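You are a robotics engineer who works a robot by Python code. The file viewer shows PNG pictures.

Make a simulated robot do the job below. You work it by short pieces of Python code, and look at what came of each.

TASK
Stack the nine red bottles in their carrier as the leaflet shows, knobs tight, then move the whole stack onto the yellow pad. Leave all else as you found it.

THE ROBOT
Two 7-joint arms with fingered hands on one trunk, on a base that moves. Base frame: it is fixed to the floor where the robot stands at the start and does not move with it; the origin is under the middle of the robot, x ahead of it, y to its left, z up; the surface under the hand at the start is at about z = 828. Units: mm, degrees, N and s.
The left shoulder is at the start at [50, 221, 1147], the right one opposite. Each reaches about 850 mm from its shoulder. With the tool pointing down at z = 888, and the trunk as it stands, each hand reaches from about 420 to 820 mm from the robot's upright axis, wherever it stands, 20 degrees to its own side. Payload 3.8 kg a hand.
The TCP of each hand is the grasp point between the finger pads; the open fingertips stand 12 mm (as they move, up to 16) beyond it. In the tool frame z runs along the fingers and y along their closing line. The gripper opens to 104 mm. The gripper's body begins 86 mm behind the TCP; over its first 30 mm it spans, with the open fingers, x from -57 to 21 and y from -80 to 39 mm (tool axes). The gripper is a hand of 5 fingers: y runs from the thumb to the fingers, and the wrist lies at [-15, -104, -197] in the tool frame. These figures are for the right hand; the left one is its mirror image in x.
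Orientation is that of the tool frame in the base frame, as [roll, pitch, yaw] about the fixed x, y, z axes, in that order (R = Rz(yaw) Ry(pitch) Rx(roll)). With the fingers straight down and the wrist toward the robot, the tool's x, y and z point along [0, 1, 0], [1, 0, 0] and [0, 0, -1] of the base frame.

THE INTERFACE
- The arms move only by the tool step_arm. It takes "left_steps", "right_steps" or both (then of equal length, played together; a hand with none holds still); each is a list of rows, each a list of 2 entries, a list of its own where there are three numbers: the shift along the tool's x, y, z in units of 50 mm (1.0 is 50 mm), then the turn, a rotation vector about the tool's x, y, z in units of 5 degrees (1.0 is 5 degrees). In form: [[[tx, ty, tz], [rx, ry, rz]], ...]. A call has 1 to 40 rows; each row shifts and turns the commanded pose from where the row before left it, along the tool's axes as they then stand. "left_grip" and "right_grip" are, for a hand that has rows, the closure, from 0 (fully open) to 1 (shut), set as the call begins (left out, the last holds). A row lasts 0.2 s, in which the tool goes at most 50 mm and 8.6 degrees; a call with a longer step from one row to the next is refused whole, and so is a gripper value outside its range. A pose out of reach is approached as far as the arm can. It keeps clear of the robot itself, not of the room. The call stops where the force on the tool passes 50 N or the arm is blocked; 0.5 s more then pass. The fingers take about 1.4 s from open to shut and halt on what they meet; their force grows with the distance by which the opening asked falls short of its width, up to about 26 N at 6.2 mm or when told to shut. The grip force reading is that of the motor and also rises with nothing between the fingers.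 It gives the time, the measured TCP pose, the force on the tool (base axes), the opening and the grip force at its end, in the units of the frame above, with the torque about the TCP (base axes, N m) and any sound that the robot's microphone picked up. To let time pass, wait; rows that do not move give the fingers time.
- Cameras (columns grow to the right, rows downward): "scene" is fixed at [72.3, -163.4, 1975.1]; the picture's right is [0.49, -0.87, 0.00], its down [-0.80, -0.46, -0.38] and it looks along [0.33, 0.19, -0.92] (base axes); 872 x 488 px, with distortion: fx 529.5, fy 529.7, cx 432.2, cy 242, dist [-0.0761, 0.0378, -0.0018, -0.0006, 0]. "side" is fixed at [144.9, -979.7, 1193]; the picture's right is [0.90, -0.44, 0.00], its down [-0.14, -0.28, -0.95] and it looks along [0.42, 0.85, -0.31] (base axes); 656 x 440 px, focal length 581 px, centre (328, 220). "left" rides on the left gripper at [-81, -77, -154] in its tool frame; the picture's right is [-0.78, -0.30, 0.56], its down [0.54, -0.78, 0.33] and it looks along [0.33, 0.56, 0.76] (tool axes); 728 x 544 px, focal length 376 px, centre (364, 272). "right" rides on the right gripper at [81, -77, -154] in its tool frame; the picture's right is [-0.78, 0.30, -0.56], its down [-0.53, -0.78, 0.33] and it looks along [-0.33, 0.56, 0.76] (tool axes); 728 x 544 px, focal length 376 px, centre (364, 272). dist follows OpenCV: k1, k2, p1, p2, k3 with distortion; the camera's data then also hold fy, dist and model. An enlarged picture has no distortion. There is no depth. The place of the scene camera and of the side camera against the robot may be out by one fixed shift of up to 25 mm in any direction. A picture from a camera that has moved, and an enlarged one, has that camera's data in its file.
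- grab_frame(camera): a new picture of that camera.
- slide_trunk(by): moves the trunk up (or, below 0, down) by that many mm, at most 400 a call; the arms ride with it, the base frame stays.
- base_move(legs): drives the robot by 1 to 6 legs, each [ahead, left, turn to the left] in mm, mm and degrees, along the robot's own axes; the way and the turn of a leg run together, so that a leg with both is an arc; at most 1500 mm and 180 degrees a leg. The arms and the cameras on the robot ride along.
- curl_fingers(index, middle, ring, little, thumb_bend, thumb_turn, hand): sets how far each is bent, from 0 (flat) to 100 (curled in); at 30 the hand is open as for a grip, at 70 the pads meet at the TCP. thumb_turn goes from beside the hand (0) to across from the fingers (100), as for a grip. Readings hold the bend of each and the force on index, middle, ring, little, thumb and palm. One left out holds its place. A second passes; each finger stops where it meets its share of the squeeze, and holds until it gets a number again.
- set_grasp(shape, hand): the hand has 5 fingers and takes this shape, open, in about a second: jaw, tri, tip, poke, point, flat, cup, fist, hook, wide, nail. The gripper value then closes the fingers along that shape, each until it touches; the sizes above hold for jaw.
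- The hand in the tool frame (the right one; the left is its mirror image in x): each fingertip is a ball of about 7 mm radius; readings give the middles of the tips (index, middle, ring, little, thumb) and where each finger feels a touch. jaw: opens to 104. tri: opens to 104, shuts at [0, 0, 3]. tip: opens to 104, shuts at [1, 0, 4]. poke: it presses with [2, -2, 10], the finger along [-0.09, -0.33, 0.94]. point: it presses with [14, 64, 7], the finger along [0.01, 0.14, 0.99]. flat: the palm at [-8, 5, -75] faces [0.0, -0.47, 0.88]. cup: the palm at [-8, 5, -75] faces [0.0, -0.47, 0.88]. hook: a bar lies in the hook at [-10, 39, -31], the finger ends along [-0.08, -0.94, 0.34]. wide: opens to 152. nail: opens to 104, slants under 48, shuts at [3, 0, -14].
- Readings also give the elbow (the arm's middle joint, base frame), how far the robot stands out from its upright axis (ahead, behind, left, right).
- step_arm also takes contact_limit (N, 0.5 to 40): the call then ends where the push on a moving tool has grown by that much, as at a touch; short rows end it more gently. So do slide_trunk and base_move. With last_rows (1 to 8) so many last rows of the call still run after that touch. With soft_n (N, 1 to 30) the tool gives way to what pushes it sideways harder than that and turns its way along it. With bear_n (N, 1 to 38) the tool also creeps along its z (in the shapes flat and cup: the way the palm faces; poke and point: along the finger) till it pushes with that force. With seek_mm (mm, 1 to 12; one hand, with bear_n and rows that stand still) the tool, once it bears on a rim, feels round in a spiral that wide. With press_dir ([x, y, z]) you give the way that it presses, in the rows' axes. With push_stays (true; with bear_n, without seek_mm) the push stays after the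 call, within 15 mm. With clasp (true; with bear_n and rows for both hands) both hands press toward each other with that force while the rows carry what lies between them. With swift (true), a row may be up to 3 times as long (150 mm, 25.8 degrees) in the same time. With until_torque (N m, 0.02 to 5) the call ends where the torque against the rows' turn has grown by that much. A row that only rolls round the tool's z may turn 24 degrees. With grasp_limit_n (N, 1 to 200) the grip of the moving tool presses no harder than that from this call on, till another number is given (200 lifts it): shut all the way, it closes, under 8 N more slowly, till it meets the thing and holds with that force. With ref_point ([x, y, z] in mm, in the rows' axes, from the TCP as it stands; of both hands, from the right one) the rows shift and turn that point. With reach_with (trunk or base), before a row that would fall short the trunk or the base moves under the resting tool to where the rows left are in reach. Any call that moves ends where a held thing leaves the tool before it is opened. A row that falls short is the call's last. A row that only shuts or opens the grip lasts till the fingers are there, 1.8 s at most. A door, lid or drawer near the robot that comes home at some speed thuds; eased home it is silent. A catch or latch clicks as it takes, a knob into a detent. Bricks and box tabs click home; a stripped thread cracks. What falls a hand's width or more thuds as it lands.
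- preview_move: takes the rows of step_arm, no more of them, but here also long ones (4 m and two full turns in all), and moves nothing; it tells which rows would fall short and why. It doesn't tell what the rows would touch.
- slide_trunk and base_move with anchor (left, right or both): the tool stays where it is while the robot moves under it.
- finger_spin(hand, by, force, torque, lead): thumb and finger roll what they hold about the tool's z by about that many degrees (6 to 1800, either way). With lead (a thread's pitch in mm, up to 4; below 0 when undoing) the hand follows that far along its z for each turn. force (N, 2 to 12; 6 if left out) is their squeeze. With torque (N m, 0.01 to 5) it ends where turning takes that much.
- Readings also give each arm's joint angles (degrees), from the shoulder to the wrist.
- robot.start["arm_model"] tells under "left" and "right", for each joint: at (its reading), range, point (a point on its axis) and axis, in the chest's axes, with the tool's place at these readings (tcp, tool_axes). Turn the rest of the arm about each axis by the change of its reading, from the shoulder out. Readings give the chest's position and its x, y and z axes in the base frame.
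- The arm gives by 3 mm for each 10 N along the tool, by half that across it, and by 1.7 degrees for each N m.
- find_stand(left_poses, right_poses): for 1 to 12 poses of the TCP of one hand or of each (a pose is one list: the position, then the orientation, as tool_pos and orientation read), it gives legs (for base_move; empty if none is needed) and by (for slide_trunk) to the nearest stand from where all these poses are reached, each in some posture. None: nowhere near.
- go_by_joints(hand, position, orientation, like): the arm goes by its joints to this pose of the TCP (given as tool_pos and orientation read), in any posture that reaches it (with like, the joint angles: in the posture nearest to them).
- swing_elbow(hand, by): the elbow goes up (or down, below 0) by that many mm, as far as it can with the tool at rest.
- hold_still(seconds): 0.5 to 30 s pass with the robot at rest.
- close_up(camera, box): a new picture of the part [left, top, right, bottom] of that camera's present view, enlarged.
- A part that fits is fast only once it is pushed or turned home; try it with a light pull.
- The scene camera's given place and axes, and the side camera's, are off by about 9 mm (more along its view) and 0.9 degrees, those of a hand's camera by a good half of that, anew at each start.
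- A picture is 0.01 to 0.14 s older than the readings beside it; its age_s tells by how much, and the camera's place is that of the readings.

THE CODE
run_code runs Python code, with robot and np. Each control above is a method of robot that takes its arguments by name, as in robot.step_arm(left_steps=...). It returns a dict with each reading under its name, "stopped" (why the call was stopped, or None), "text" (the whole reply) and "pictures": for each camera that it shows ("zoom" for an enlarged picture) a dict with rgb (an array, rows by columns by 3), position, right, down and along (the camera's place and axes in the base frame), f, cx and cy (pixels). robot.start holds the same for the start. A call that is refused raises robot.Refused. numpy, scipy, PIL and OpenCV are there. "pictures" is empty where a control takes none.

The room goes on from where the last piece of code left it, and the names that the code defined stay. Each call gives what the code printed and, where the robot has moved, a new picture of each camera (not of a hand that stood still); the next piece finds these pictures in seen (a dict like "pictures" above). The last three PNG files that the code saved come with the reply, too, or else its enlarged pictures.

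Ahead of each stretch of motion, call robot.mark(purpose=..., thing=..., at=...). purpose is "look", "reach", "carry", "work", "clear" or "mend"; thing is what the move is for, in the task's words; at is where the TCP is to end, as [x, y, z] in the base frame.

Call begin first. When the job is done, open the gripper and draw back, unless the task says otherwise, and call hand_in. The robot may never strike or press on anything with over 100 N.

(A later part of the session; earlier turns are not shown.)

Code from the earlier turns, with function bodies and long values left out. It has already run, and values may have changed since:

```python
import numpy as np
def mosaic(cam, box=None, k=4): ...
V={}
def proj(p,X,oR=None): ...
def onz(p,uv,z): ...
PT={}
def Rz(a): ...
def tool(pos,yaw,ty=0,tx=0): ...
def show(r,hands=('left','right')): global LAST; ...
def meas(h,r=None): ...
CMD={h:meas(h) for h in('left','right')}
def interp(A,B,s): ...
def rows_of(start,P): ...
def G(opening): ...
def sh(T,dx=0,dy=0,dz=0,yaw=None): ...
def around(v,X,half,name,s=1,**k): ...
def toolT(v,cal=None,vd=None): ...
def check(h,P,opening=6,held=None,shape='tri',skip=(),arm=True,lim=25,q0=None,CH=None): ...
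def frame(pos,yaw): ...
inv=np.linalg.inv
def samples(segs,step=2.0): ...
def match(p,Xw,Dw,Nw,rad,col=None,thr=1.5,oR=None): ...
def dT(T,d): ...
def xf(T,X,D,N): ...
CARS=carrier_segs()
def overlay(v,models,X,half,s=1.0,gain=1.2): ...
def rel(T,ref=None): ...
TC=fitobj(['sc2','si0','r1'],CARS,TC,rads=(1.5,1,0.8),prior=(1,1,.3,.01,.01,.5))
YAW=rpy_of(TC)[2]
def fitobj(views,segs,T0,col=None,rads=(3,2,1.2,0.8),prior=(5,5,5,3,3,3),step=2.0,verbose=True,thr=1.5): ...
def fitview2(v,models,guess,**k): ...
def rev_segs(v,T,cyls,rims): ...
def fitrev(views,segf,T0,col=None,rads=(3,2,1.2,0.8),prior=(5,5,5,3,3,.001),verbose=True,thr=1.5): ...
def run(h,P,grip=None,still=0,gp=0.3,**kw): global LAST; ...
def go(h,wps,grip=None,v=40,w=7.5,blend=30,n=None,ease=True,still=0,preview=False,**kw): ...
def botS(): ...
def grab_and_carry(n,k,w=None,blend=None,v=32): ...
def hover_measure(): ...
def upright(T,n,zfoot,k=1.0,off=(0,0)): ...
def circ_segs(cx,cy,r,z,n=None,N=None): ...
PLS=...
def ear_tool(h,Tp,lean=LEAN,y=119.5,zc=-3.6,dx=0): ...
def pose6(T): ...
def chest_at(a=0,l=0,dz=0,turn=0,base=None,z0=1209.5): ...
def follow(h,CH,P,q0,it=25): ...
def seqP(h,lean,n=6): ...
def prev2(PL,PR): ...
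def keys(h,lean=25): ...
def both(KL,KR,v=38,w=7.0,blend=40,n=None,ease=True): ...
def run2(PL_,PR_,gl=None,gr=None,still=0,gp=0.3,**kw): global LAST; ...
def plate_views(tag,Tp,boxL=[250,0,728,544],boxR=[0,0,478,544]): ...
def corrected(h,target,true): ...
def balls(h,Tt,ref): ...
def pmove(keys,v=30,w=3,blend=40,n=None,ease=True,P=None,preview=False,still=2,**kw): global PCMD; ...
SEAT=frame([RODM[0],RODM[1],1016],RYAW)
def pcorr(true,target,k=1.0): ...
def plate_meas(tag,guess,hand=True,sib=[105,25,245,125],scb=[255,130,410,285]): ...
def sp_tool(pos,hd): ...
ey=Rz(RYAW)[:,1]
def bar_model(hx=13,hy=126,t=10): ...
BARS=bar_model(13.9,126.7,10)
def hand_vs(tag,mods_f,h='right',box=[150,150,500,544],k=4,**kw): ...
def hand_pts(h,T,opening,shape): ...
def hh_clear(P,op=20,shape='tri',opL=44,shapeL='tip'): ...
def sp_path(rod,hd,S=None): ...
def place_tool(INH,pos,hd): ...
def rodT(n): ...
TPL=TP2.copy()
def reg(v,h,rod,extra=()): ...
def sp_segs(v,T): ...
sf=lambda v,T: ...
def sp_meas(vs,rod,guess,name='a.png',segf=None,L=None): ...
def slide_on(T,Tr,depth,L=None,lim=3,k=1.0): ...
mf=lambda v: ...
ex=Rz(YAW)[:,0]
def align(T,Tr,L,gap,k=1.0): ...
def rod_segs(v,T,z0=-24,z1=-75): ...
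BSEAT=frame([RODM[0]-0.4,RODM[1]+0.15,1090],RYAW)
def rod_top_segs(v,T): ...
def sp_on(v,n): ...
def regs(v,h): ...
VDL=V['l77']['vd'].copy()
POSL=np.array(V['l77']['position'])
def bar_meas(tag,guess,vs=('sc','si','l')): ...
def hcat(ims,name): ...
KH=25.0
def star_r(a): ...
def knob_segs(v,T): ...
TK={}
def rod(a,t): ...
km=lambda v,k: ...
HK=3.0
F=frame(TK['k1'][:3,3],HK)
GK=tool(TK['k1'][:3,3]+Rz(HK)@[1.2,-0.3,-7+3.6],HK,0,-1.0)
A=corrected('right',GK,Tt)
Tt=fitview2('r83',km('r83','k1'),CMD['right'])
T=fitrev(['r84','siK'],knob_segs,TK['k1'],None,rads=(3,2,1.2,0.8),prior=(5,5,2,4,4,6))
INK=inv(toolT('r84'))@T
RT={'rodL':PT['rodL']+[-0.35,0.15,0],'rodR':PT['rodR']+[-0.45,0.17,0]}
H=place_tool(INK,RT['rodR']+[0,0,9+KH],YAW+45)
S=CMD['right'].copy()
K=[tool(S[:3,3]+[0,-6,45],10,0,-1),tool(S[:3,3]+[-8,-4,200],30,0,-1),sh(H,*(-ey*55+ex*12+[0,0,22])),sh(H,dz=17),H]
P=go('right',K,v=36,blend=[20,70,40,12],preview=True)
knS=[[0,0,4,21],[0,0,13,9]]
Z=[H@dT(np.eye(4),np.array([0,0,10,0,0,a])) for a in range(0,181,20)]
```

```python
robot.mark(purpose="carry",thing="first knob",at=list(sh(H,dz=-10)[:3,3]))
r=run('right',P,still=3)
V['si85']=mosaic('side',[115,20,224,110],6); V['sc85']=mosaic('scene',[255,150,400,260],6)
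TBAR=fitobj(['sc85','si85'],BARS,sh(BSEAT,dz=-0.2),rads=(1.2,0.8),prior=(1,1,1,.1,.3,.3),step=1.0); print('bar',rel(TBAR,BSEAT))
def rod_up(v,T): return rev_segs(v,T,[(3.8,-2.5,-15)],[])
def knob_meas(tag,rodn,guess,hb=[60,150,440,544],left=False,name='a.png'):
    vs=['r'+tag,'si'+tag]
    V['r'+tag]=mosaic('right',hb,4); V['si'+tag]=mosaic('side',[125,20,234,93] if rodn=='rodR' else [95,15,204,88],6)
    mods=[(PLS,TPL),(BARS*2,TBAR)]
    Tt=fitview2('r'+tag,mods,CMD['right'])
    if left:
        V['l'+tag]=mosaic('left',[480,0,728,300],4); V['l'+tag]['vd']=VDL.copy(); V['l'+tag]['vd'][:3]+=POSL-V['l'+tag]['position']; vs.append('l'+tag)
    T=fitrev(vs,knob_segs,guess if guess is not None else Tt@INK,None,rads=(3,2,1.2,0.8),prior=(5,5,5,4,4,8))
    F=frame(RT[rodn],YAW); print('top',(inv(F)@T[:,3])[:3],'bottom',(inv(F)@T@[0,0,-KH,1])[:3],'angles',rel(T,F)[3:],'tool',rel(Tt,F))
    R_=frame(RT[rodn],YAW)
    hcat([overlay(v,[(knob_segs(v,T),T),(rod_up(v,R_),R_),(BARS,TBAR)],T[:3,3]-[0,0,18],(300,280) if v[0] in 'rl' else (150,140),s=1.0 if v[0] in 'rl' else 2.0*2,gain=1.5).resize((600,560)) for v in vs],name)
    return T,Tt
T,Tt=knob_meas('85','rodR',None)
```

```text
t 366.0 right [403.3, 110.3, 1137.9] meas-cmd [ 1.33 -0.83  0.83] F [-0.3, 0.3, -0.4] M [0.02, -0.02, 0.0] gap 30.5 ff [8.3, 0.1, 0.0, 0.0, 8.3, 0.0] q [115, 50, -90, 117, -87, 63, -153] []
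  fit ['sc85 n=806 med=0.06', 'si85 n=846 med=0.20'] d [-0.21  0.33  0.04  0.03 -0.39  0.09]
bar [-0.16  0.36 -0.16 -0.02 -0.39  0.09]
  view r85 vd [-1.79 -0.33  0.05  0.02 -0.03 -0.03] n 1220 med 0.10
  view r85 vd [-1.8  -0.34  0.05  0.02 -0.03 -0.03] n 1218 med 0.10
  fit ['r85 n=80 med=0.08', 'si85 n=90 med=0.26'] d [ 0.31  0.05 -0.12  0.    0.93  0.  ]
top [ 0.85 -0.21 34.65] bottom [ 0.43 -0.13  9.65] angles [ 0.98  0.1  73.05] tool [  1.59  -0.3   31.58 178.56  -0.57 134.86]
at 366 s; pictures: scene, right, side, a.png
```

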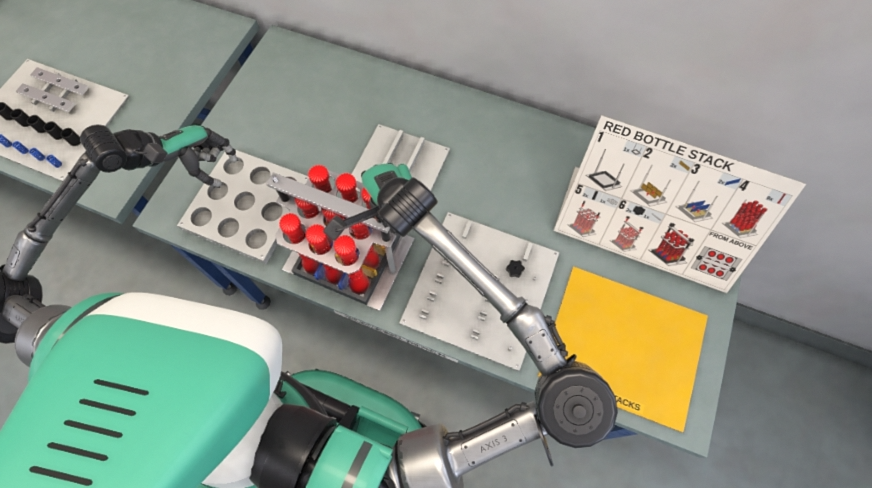

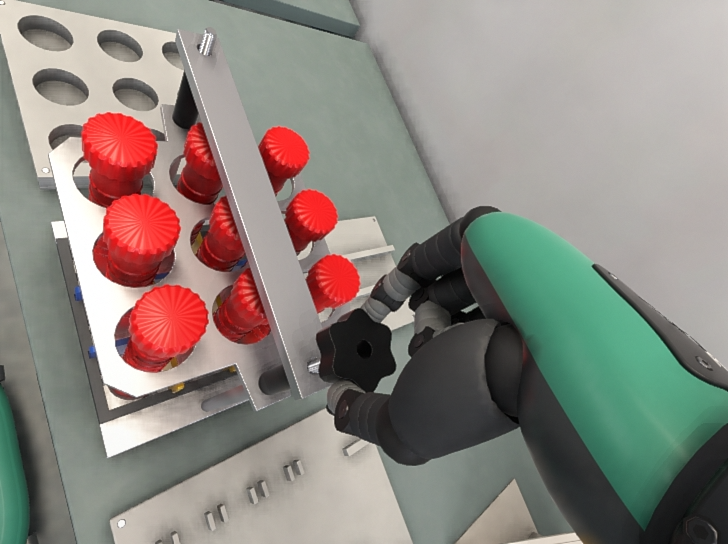

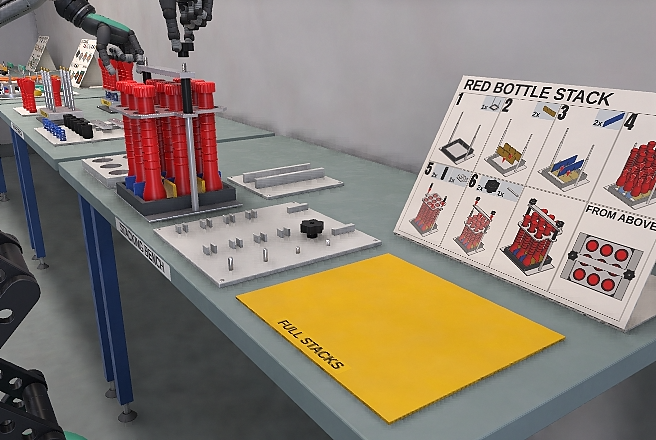

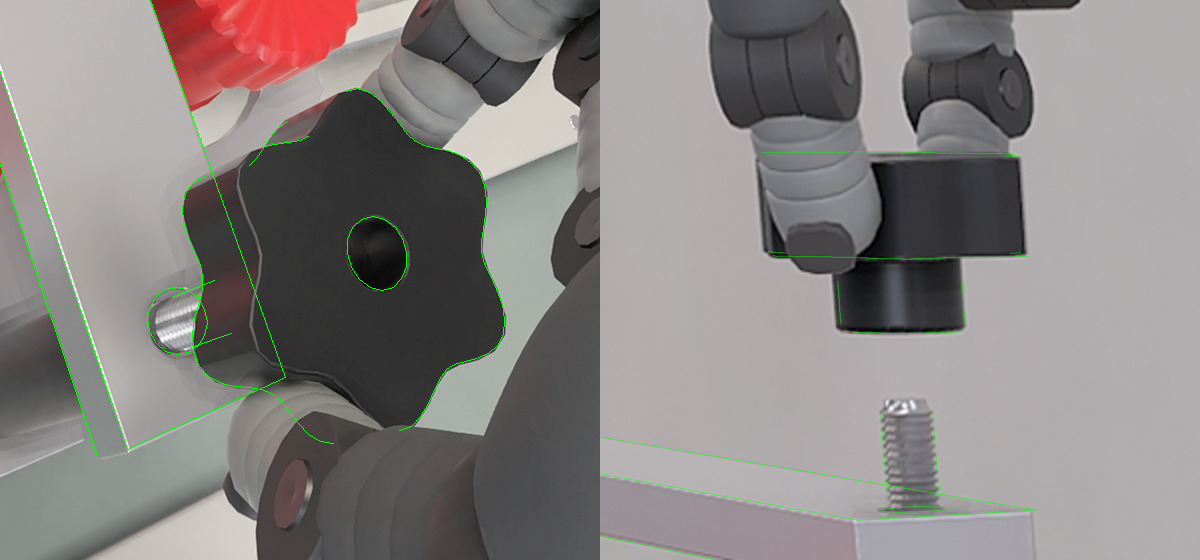

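```python
A=sh(CMD['right'],*(Rz(YAW)@[-0.3,0.1,0]))
zs=[4,8,10,11.5,13,14.5,16,17.5,19,20.5,22]
r=run('right',[sh(A,dz=-z) for z in zs],still=1,gp=0,contact_limit=2.5)
T,Tt=knob_meas('86','rodR',sh(T,dz=CMD['right'][2,3]-A[2,3]))
```

```text
t 369.0 right [402.2, 110.9, 1117.0] meas-cmd [ 0.15 -0.    0.03] F [-0.7, -0.6, 1.4] M [-0.02, 0.01, 0.01] gap 30.5 ff [8.3, 0.1, 0.0, 0.0, 8.8, 0.0] q [114, 50, -92, 119, -90, 60, -152] ["stopped in row 12 (right hand): the force on the tool changed by as much as was asked; the commanded pose now lies on the row's line, as far along as the tool got"]
  view r86 vd [ 1.22  1.    0.46  0.08 -0.09 -0.09] n 1068 med 0.10
  view r86 vd [ 1.22  0.98  0.46  0.08 -0.09 -0.09] n 1073 med 0.10
  fit ['r86 n=81 med=0.07', 'si86 n=91 med=0.19'] d [-0.36  0.18 -0.5   0.16 -0.18  0.13]
top [ 0.52  0.02 13.8 ] bottom [  0.18   0.16 -11.2 ] angles [ 0.82 -0.09 73.18] tool [  1.37   0.05  10.5  178.56  -0.56 134.86]
at 369 s; pictures: scene, right, side, a.png
```

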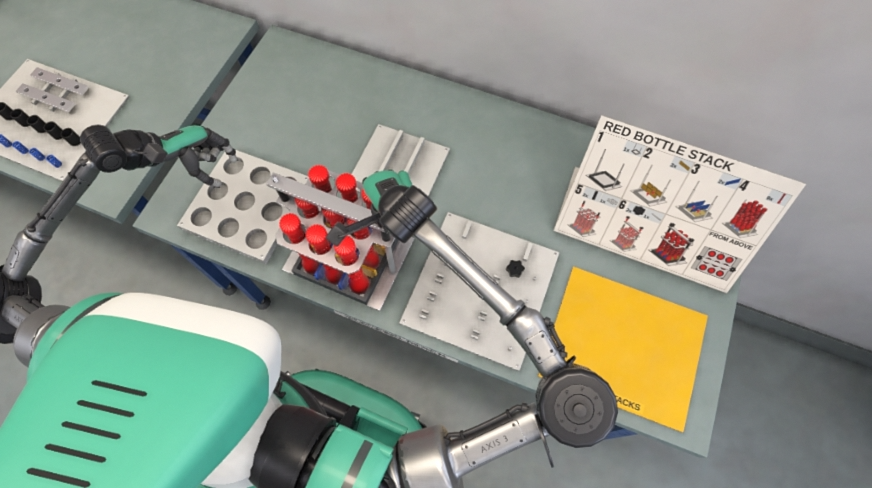

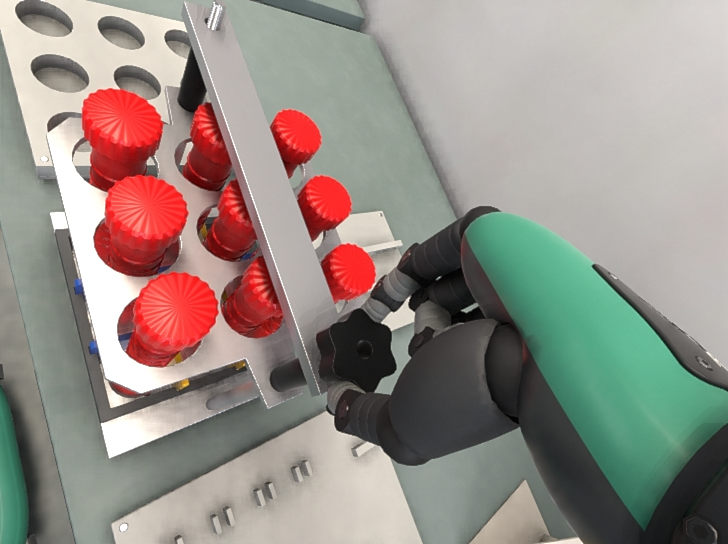

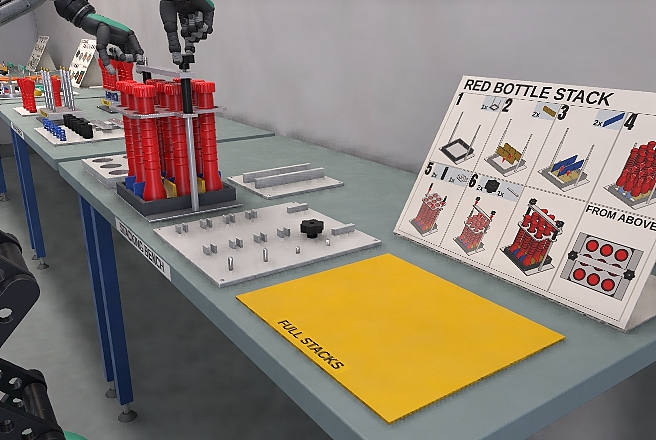

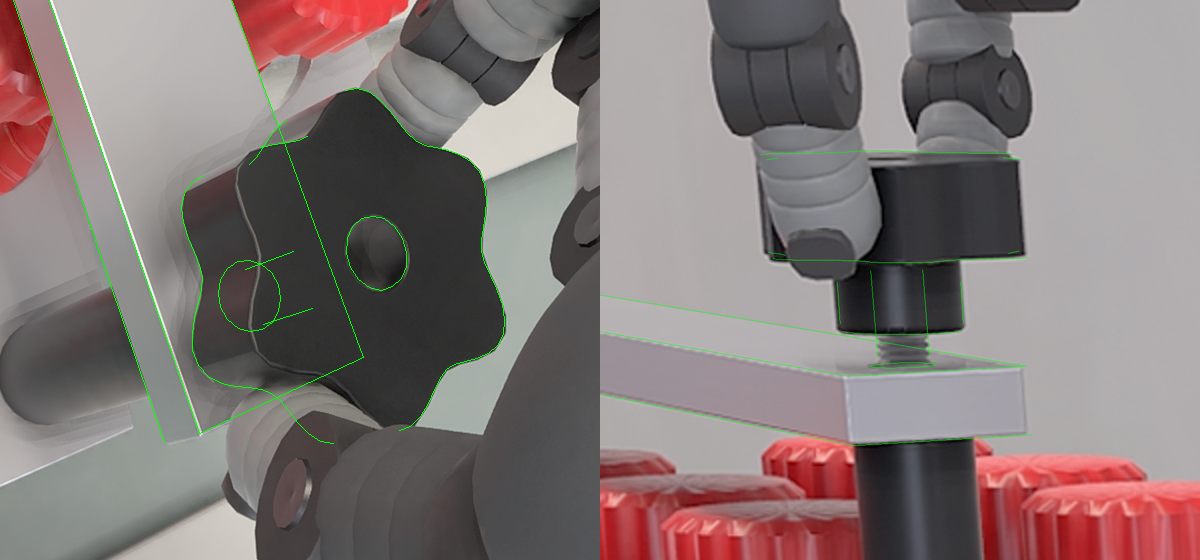

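```python
robot.mark(purpose="work",thing="first knob",at=list(sh(CMD['right'],dz=-5)[:3,3]))
r=show(robot.finger_spin(hand='right',by=360,lead=1.25,force=6),('right',))
print({k:v for k,v in r.items() if not k.startswith(('left_','chest','pictures','text'))})
CMD['right']=meas('right')
def knob_find(tag,rodn,z0,hb=[60,150,440,544],left=False,a0=None):
    vs=['r'+tag,'si'+tag]
    V['r'+tag]=mosaic('right',hb,4); V['si'+tag]=mosaic('side',[125,20,234,93] if rodn=='rodR' else [95,15,204,88],6)
    Tt=fitview2('r'+tag,[(PLS,TPL),(BARS*2,TBAR)],CMD['right'])
    if left:
        V['l'+tag]=mosaic('left',[480,0,728,300],4); V['l'+tag]['vd']=VDL.copy(); V['l'+tag]['vd'][:3]+=POSL-V['l'+tag]['position']; vs.append('l'+tag)
    best=None
    for a in (range(0,60,5) if a0 is None else [a0]):
      for dz in(-1.5,0,1.5):
        G_=frame(RT[rodn]+[0,0,z0+KH+dz],YAW+a); p=V[vs[0]]; X,D,N=xf(G_,*samples(knob_segs(vs[0],G_),1.5)); ok,m,n=match(p,X,D,N,6.0,None,3.0)
        sc=np.exp(-(((proj(p,X)-m)*n).sum(1)[ok]/4)**2).sum()
        if best is None or sc>best[0]: best=(sc,G_)
    T=fitrev(vs,knob_segs,best[1],None,rads=(2,1.2,0.8),prior=(1,1,5,1,1,8))
    F=frame(RT[rodn],YAW); b=(inv(F)@T@[0,0,-KH,1])[:3]
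    print('bottom',b,'gap to bar %.2f'%((T@[0,0,-KH,1])[2]-TBAR[2,3]),'angles',rel(T,F)[3:],'tool',rel(Tt,F))
    hcat([overlay(v,[(knob_segs(v,T),T),(BARS,TBAR)],T[:3,3]-[0,0,12],(300,280) if v[0] in 'rl' else (120,112),s=1.0 if v[0] in 'rl' else 2.5,gain=1.5) for v in vs],'a.png')
    return T,Tt
T,Tt=knob_find('87','rodR',-12)
```

```text
t 389.5 stopped: None
  right [402.4, 111.0, 1115.3] [178.6, -0.7, 142.1] F [0.3, -0.2, 0.3] M [-0.03, 0.0, -0.02] gap 31.9 gf 0.0 ff [0.1, 0.1, 0.0, 0.1, 0.7, 0.0] q [113.7, 50.3, -92.3, 118.6, -89.9, 60.0, -152.1]
   ['fingers rolled: 362.0', 'strokes: 10']
{'stopped': None, 'clock': 389.5, 'right_tool_pos': [402.4, 111.0, 1115.3], 'right_orientation': [178.6, -0.7, 142.1], 'right_ft_force': [0.3, -0.2, 0.3], 'right_torque': [-0.03, 0.0, -0.02], 'right_finger_gap': 31.9, 'right_finger_force': 0.0, 'right_shape': 'tip', 'right_bend': [56.0, 95.0, 97.0, 99.0, 63.0, 100.0], 'right_finger forces': [0.1, 0.1, 0.0, 0.1, 0.7, 0.0], 'right_fingertips': [[9.5, 24.6, 3.9], [-9.1, -2.9, -50.8], [-24.9, -6.1, -58.7], [-36.9, -6.3, -65.1], [-10.1, -26.1, 4.0]], 'right_touch': [None, None, None, None, [-5.1, -19.7, 3.7]], 'right_joint angles': [113.7, 50.3, -92.3, 118.6, -89.9, 60.0, -152.1], 'right_elbow': [241.6, -296.2, 1274.6], 'trunk travel left (down, up)': [-281.0, 175.0], 'robot x, y, heading': [-42.7, 98.4, 7.3], 'stands out': [501.0, 350.0, 572.0, 490.0], 'fingers rolled': 362.0, 'strokes': 10}
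  view r87 vd [ 0.44  0.65 -0.33  0.08 -0.05 -0.03] n 1066 med 0.10
  view r87 vd [ 0.45  0.64 -0.34  0.08 -0.05 -0.03] n 1064 med 0.10
  fit ['r87 n=81 med=0.07', 'si87 n=89 med=0.14'] d [ 0.41  0.18 -0.97  0.04 -0.02  1.37]
bottom [  0.44   0.14 -12.97] gap to bar 3.43 angles [-0.   -0.04 56.37] tool [  1.61   0.46   9.44 178.6   -0.5  134.84]
at 390 s; pictures: scene, right, side, a.png
```

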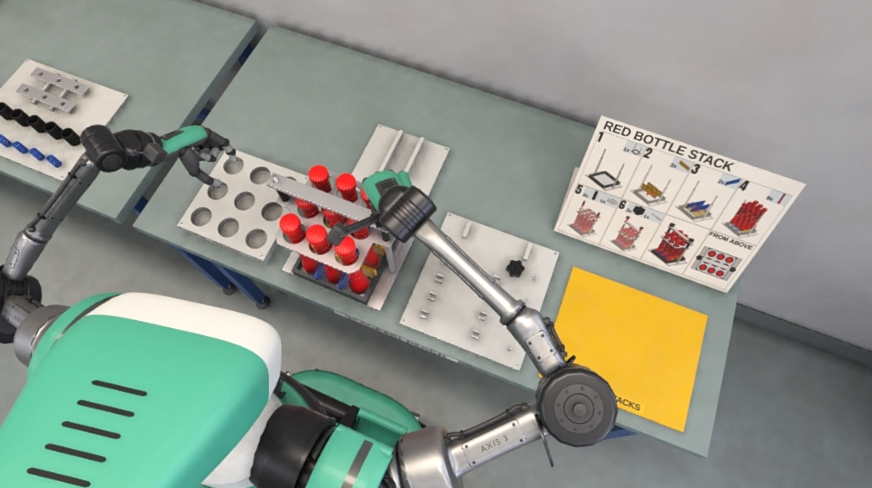

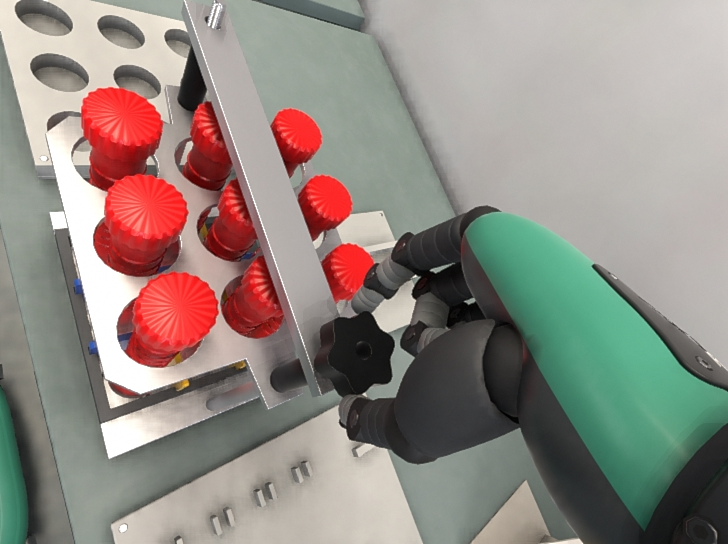

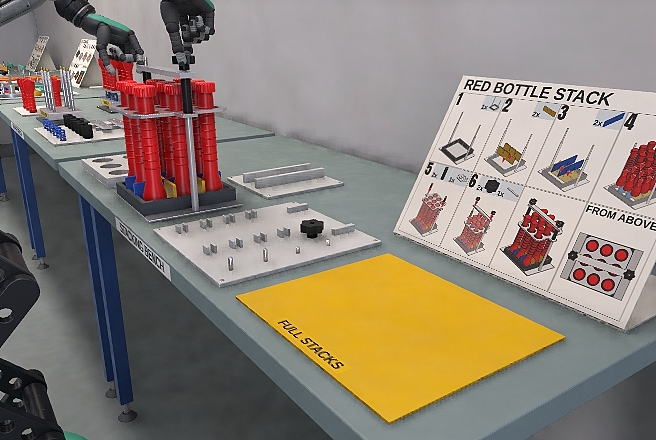

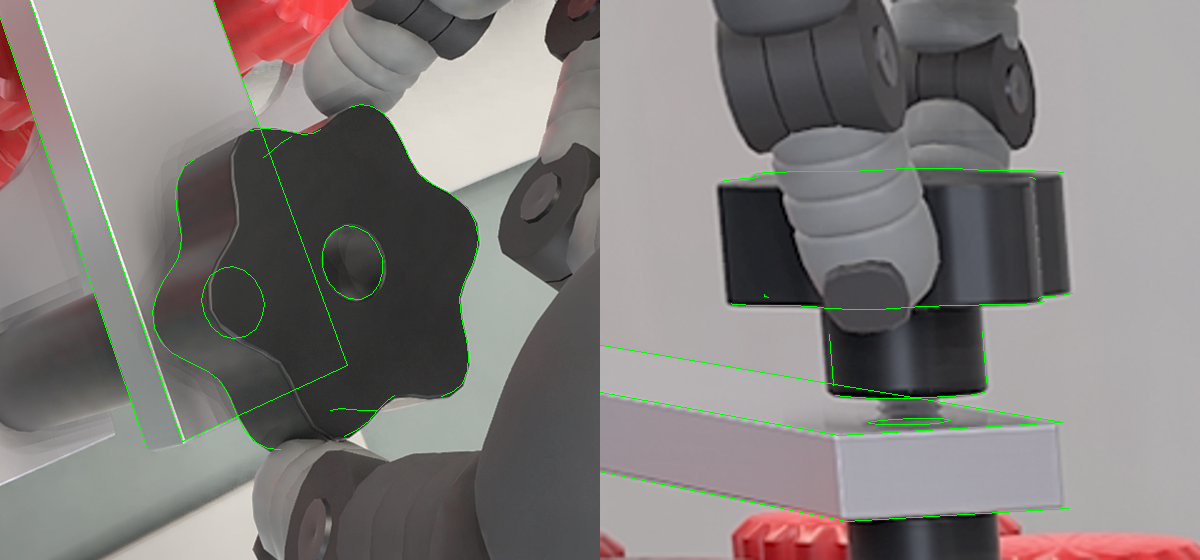

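```python
import inspect
print(LAST.keys() if isinstance(LAST,dict) else type(LAST))
for c in ['scene','side','left','right']:
    r=robot.grab_frame(camera=c)
print(r['text'])
```

```text
dict_keys(['stopped', 'text', 'clock', 'left_tool_pos', 'left_orientation', 'left_ft_force', 'left_torque', 'left_finger_gap', 'left_finger_force', 'left_shape', 'left_bend', 'left_finger forces', 'left_fingertips', 'left_joint angles', 'left_elbow', 'right_tool_pos', 'right_orientation', 'right_ft_force', 'right_torque', 'right_finger_gap', 'right_finger_force', 'right_shape', 'right_bend', 'right_finger forces', 'right_fingertips', 'right_touch', 'right_joint angles', 'right_elbow', 'trunk travel left (down, up)', 'robot x, y, heading', 'stands out', 'chest position', 'chest axes', 'fingers rolled', 'strokes', 'pictures'])
taken
at 390 s; pictures: none, as the robot has not moved
```

```python
ims=[]
from PIL import Image
for c in ['scene','side','left','right']:
    r=robot.grab_frame(camera=c)
    print(r['pictures'].keys())
    p=list(r['pictures'].values())[0]
    ims.append(Image.fromarray(p['rgb']))
Wd=Image.new('RGB',(872+728,488+544))
Wd.paste(ims[0],(0,0)); Wd.paste(ims[1],(872,0)); Wd.paste(ims[2],(0,488)); Wd.paste(ims[3],(800,488))
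Wd.save('a.png')
print(LAST['text'])
```

```text
dict_keys(['scene'])
dict_keys(['side'])
dict_keys(['left'])
dict_keys(['right'])
clock: 389.5
left_tool_pos: [343.5, 446.3, 1076.4]
left_orientation: [178.8, 25.1, 97.2]
left_ft_force: [-0.4, -0.4, 0.2]
left_torque: [0.01, -0.04, -0.04]
left_finger_gap: 42.8
left_finger_force: 0.1
left_shape: tip
left_bend: [52.0, 93.0, 95.0, 96.0, 53.0, 100.0]
left_finger forces: [0.0, 0.0, 0.0, 0.1, 0.1, 0.0]
left_fingertips: [[-0.2, 29.6, 4.9], [8.8, -4.3, -47.7], [24.6, -6.9, -56.1], [36.4, -7.9, -62.7], [-0.3, -30.1, 3.5]]
left_joint angles: [-8.4, 68.7, 30.4, 126.2, 83.4, -70.4, 35.1]
left_elbow: [-68.1, 601.1, 1112.0]
right_tool_pos: [402.4, 111.0, 1115.3]
right_orientation: [178.6, -0.7, 142.1]
right_ft_force: [0.3, -0.2, 0.3]
right_torque: [-0.03, 0.0, -0.02]
right_finger_gap: 31.9
right_finger_force: 0.0
right_shape: tip
right_bend: [56.0, 95.0, 97.0, 99.0, 63.0, 100.0]
right_finger forces: [0.1, 0.1, 0.0, 0.1, 0.7, 0.0]
right_fingertips: [[9.5, 24.6, 3.9], [-9.1, -2.9, -50.8], [-24.9, -6.1, -58.7], [-36.9, -6.3, -65.1], [-10.1, -26.1, 4.0]]
right_touch: [-, -, -, -, [-5.1, -19.7, 3.7]]
right_joint angles: [113.7, 50.3, -92.3, 118.6, -89.9, 60.0, -152.1]
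right_elbow: [241.6, -296.2, 1274.6]
trunk travel left (down, up): [-281.0, 175.0]
robot x, y, heading: [-42.7, 98.4, 7.3]
stands out: [501.0, 350.0, 572.0, 490.0]
chest position: [-47.5, 98.8, 1210.5]
chest axes: [[0.9884, 0.1275, -0.082], [-0.1279, 0.9918, 0.0], [0.0813, 0.0105, 0.9966]]
fingers rolled: 362.0
strokes: 10
at 390 s; pictures: a.png
```

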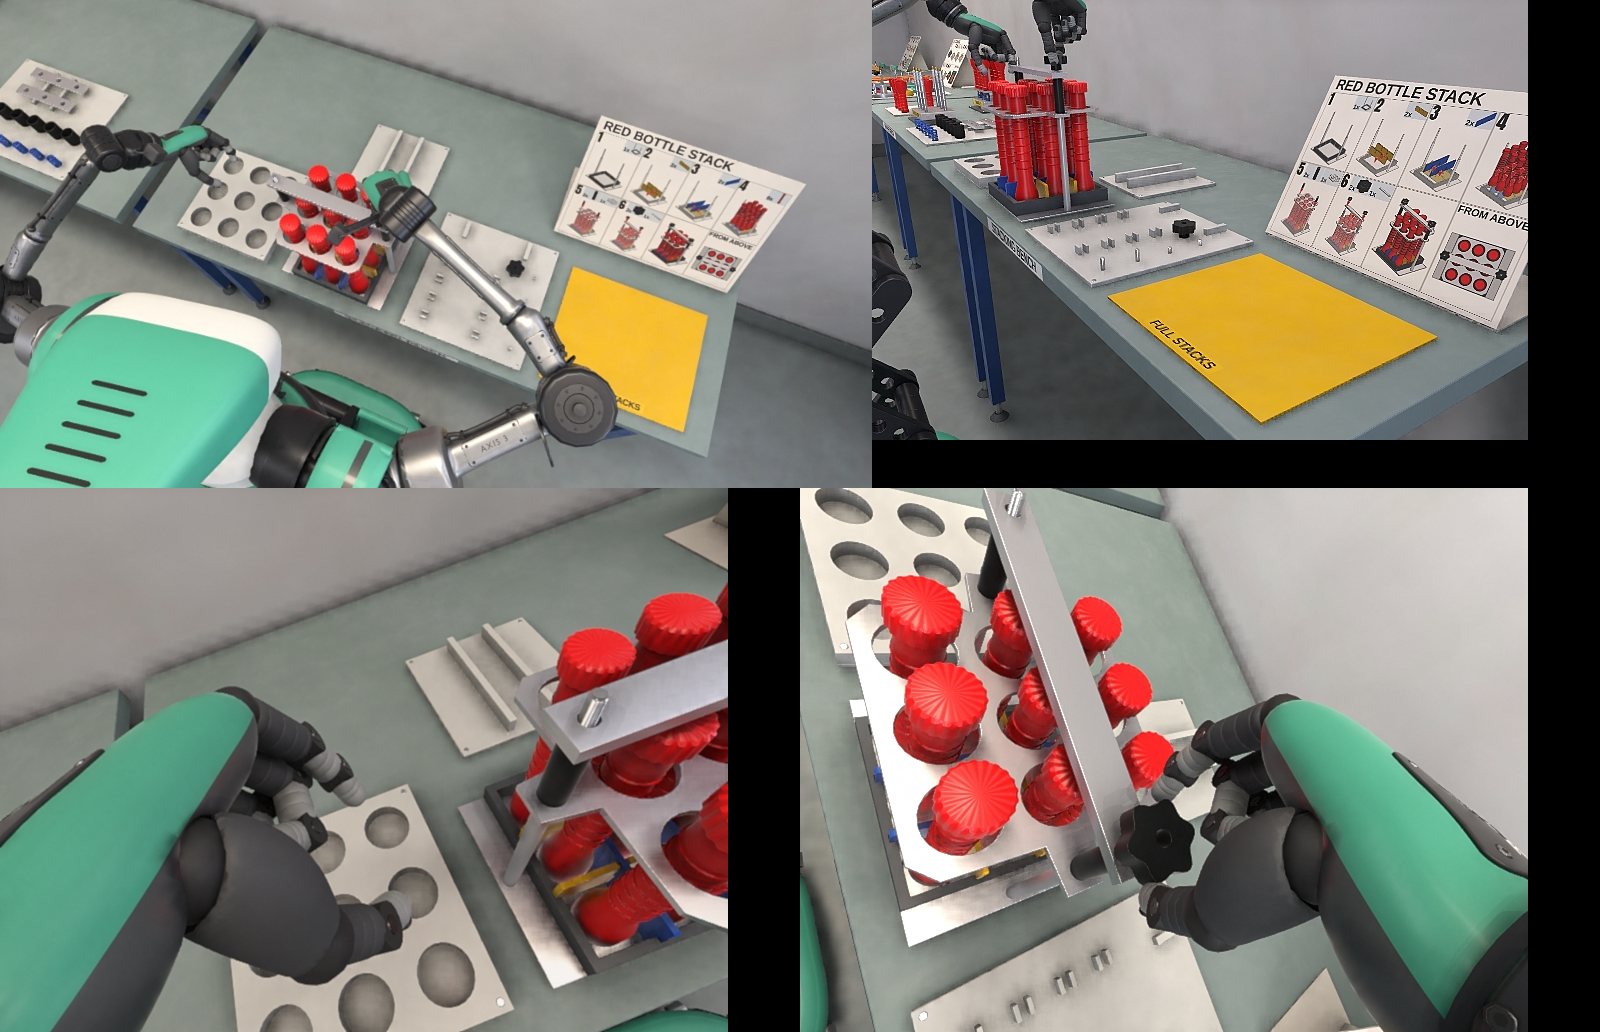

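```python
r=robot.close_up(camera='side',box=[390,170,656,340])
Image.fromarray(r['pictures']['zoom']['rgb']).save('a.png')
r=robot.close_up(camera='scene',box=[550,110,810,295])
Image.fromarray(r['pictures']['zoom']['rgb']).save('b.png')
```

```text
at 390 s; pictures: a.png, b.png
```

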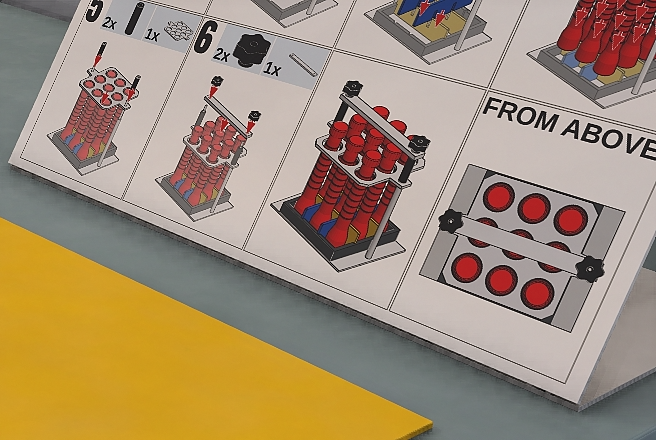

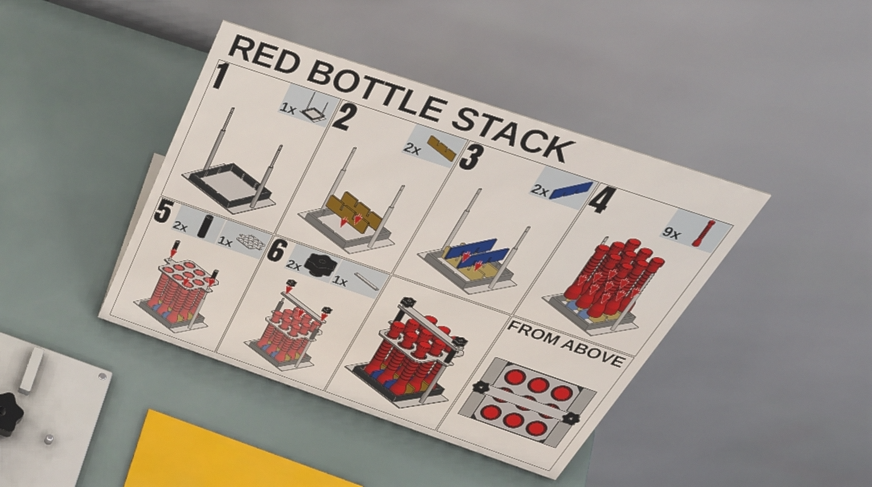

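```python
robot.mark(purpose='work',thing='first knob',at=[402.4,111.0,1112.0])
r=robot.finger_spin(hand='right',by=1080,lead=1.25,force=6,torque=0.6)
show(r,('right',)); print(r['text'][-400:])
CMD['right']=meas('right')
T,Tt=knob_find('K1c','rodR',-16.0)
```

```text
t 454.9 stopped: it turns too hard, or the strokes slip, at about 0.22 N m
  right [390.0, 68.8, 1112.6] [-178.3, 0.5, -41.6] F [-3.1, -3.2, 3.4] M [0.11, -0.07, -0.06] gap 49.7 gf 0.0 ff [0.0, 0.0, 0.0, 0.0, 5.0, 0.1] q [129.2, 12.5, -119.9, 79.9, -43.6, 112.6, 14.0]
   ['fingers rolled: 955.0', 'strokes: 23', 'stopped: it turns too hard, or the strokes slip, at about 0.22 N m']
4.0]
right_elbow: [271.2, -121.7, 1359.2]
trunk travel left (down, up): [-282.0, 174.0]
robot x, y, heading: [-42.7, 98.5, 7.4]
stands out: [550.0, 350.0, 572.0, 341.0]
chest position: [-48.4, 97.4, 1210.3]
chest axes: [[0.9886, 0.1277, -0.0803], [-0.1281, 0.9918, 0.0005], [0.0797, 0.0098, 0.9968]]
fingers rolled: 955.0
strokes: 23
stopped: it turns too hard, or the strokes slip, at about 0.22 N m
  view rK1c vd [-1.14  0.26  0.48  0.01  0.04 -0.01] n 155 med 0.33
  view rK1c vd [ 0.35  0.21 -0.01  0.02 -0.03 -0.01] n 138 med 0.32
  fit ['rK1c n=43 med=0.20', 'siK1c n=36 med=0.23'] d [-0.57  0.31 -1.14 -0.33 -0.05  1.35]
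bottom [ -0.52   0.23 -17.14] gap to bar -0.73 angles [-0.33 -0.    1.35] tool [ -16.79  -39.88    6.04 -178.3     0.5   -48.88]
at 455 s; pictures: scene, right, side, a.png
```

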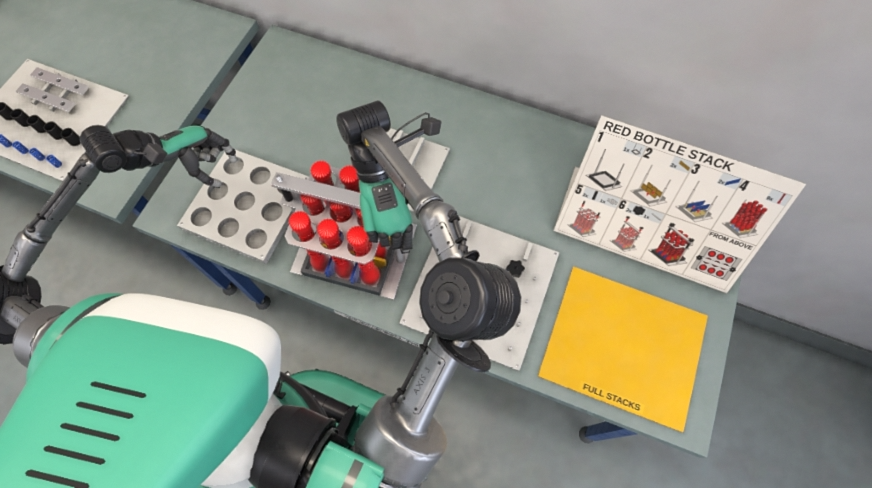

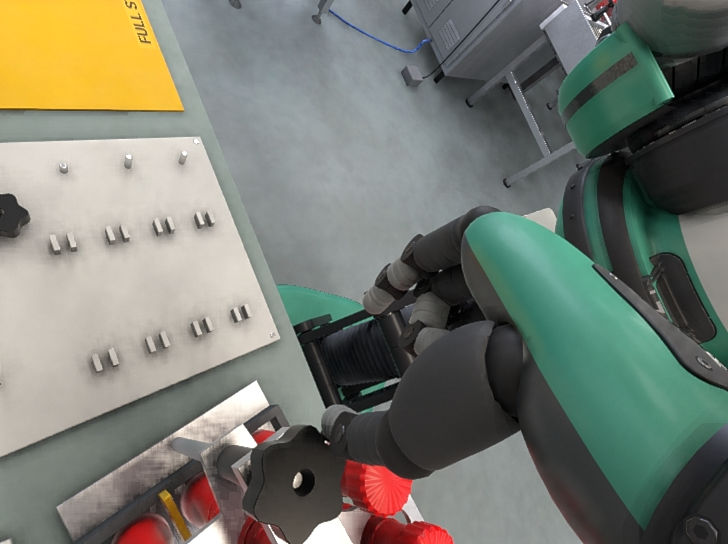

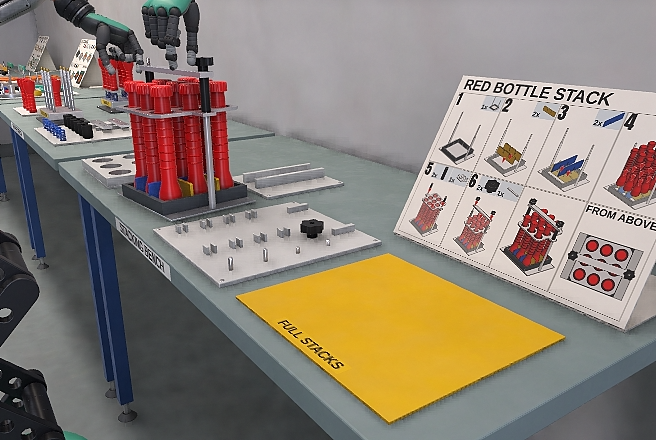

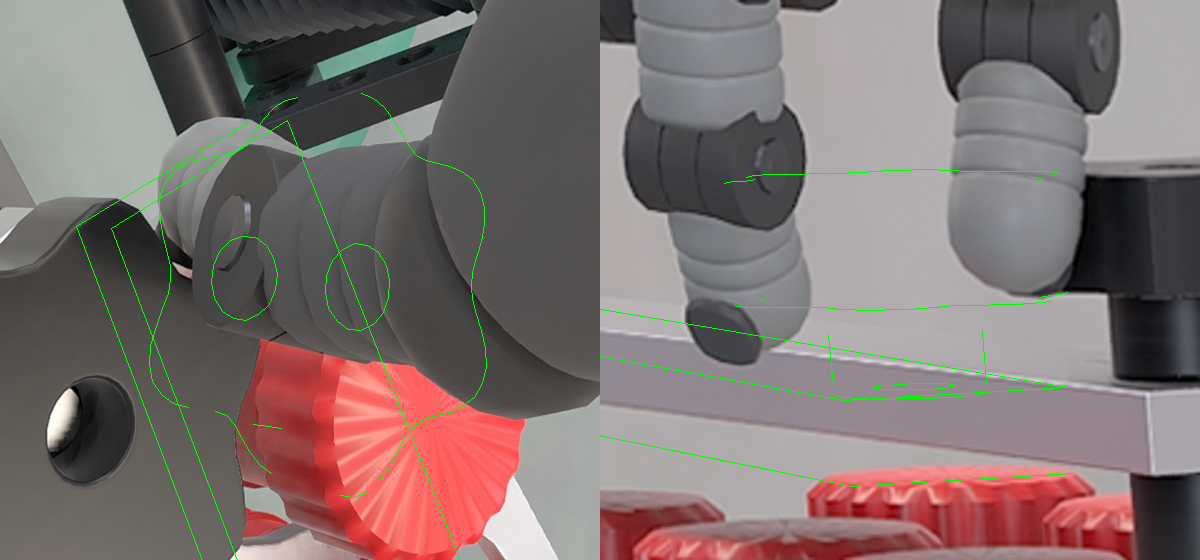

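```python
print([k for k in V.keys()][-40:])
r=robot.close_up(camera='scene',box=[250,120,470,320]); Image.fromarray(r['pictures']['zoom']['rgb']).save('a.png')
r=robot.close_up(camera='side',box=[90,20,290,240]); Image.fromarray(r['pictures']['zoom']['rgb']).save('b.png')
r=robot.grab_frame(camera='left'); Image.fromarray(r['pictures']['left']['rgb']).save('c.png')
```

```text
['si70', 'r71', 'si71', 'l71', 'r71z', 'r72', 'si72', 'r73', 'r74', 'r75', 'r76', 'l77', 'si77', 'sc77', 'si78', 'sc78', 'l78', 'si79', 'sc79', 'l79', 'si80', 'sc80', 'l80', 'si81', 'sc81', 'l81', 'scK', 'siK', 'r82', 'r83', 'r84', 'si85', 'sc85', 'r85', 'r86', 'si86', 'r87', 'si87', 'rK1c', 'siK1c']
at 455 s; pictures: a.png, b.png, c.png
```

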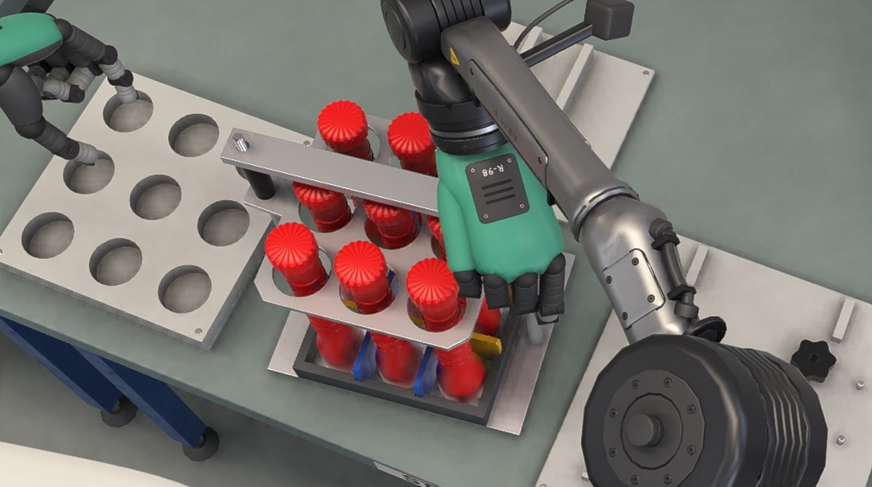

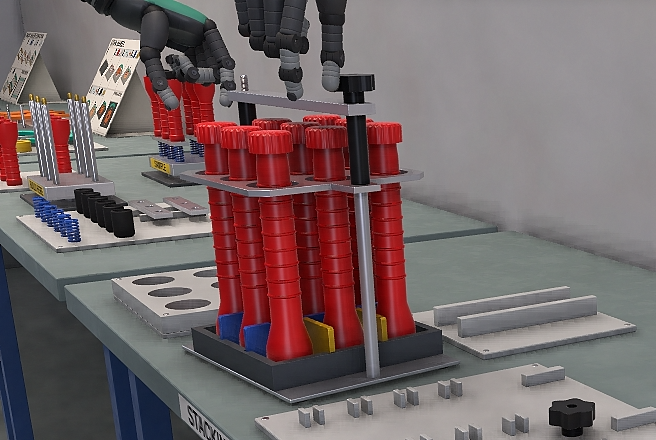

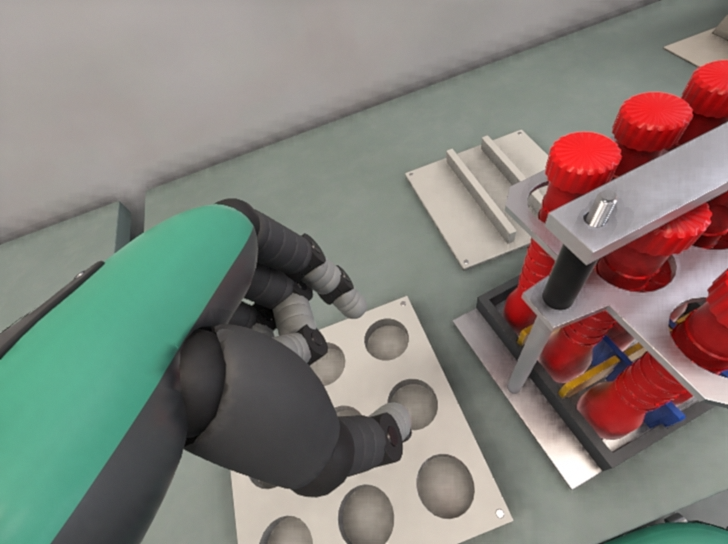

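```python
print(TC,TPL,TBAR,SEAT,BSEAT, sep='\n')
print(len(CARS),len(PLS),len(BARS))
V['si90']=mosaic('side',[110,40,270,230],5); V['sc90']=mosaic('scene',[255,140,430,315],5)
V['l90']=mosaic('left',[440,40,728,500],3); V['l90']['vd']=VDL.copy(); V['l90']['vd'][:3]+=POSL-V['l90']['position']
def segs_in(segs,T,F):
    A=inv(F)@T; out=[]
    for s in segs:
        a,b=[A[:3,:3]@np.array(q,float)+A[:3,3] for q in s[:2]]
        out.append((a,b)+((np.array(s[2])@A[:3,:3].T,) if len(s)>2 else ()))
    return out
STK=segs_in(CARS,TC,TC)+segs_in(PLS,TPL,TC)+segs_in(BARS,TBAR,TC)
# rod tops from pictures
def score(T,views):
    X,D,N=samples(STK,4.0); s=0
    for v in views:
        p=V[v]; Xw,Dw,Nw=xf(T,X,D,N); ok,m,n=match(p,Xw,Dw,Nw,6.0,None,2.0); s+=np.exp(-(((proj(p,Xw)-m)*n).sum(1)[ok]/4)**2).sum()
    return s
print(onz(V['sc90'],*[0,0],1106) if False else '')
hcat([overlay('sc90',[(STK,TC)],TC[:3,3]+[0,0,120],(450,450),s=1.0),overlay('si90',[(STK,TC)],TC[:3,3]+[0,0,120],(450,480),s=1.0)],'a.png')
```

```text
[[  0.99  -0.13  -0.   387.04]
 [  0.13   0.99  -0.   223.46]
 [  0.     0.     1.   853.31]
 [  0.     0.     0.     1.  ]]
[[   0.99   -0.12   -0.    386.41]
 [   0.12    0.99   -0.    223.32]
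 [   0.      0.      1.   1016.18]
 [   0.      0.      0.      1.  ]]
[[   0.99   -0.13   -0.01  386.64]
 [   0.13    0.99   -0.    223.47]
 [   0.01   -0.      1.   1089.84]
 [   0.      0.      0.      1.  ]]
[[   0.99   -0.12    0.    387.24]
 [   0.12    0.99    0.    222.99]
 [   0.      0.      1.   1016.  ]
 [   0.      0.      0.      1.  ]]
[[   0.99   -0.12    0.    386.84]
 [   0.12    0.99    0.    223.14]
 [   0.      0.      1.   1090.  ]
 [   0.      0.      0.      1.  ]]
40 739 40

at 455 s; pictures: a.png
```

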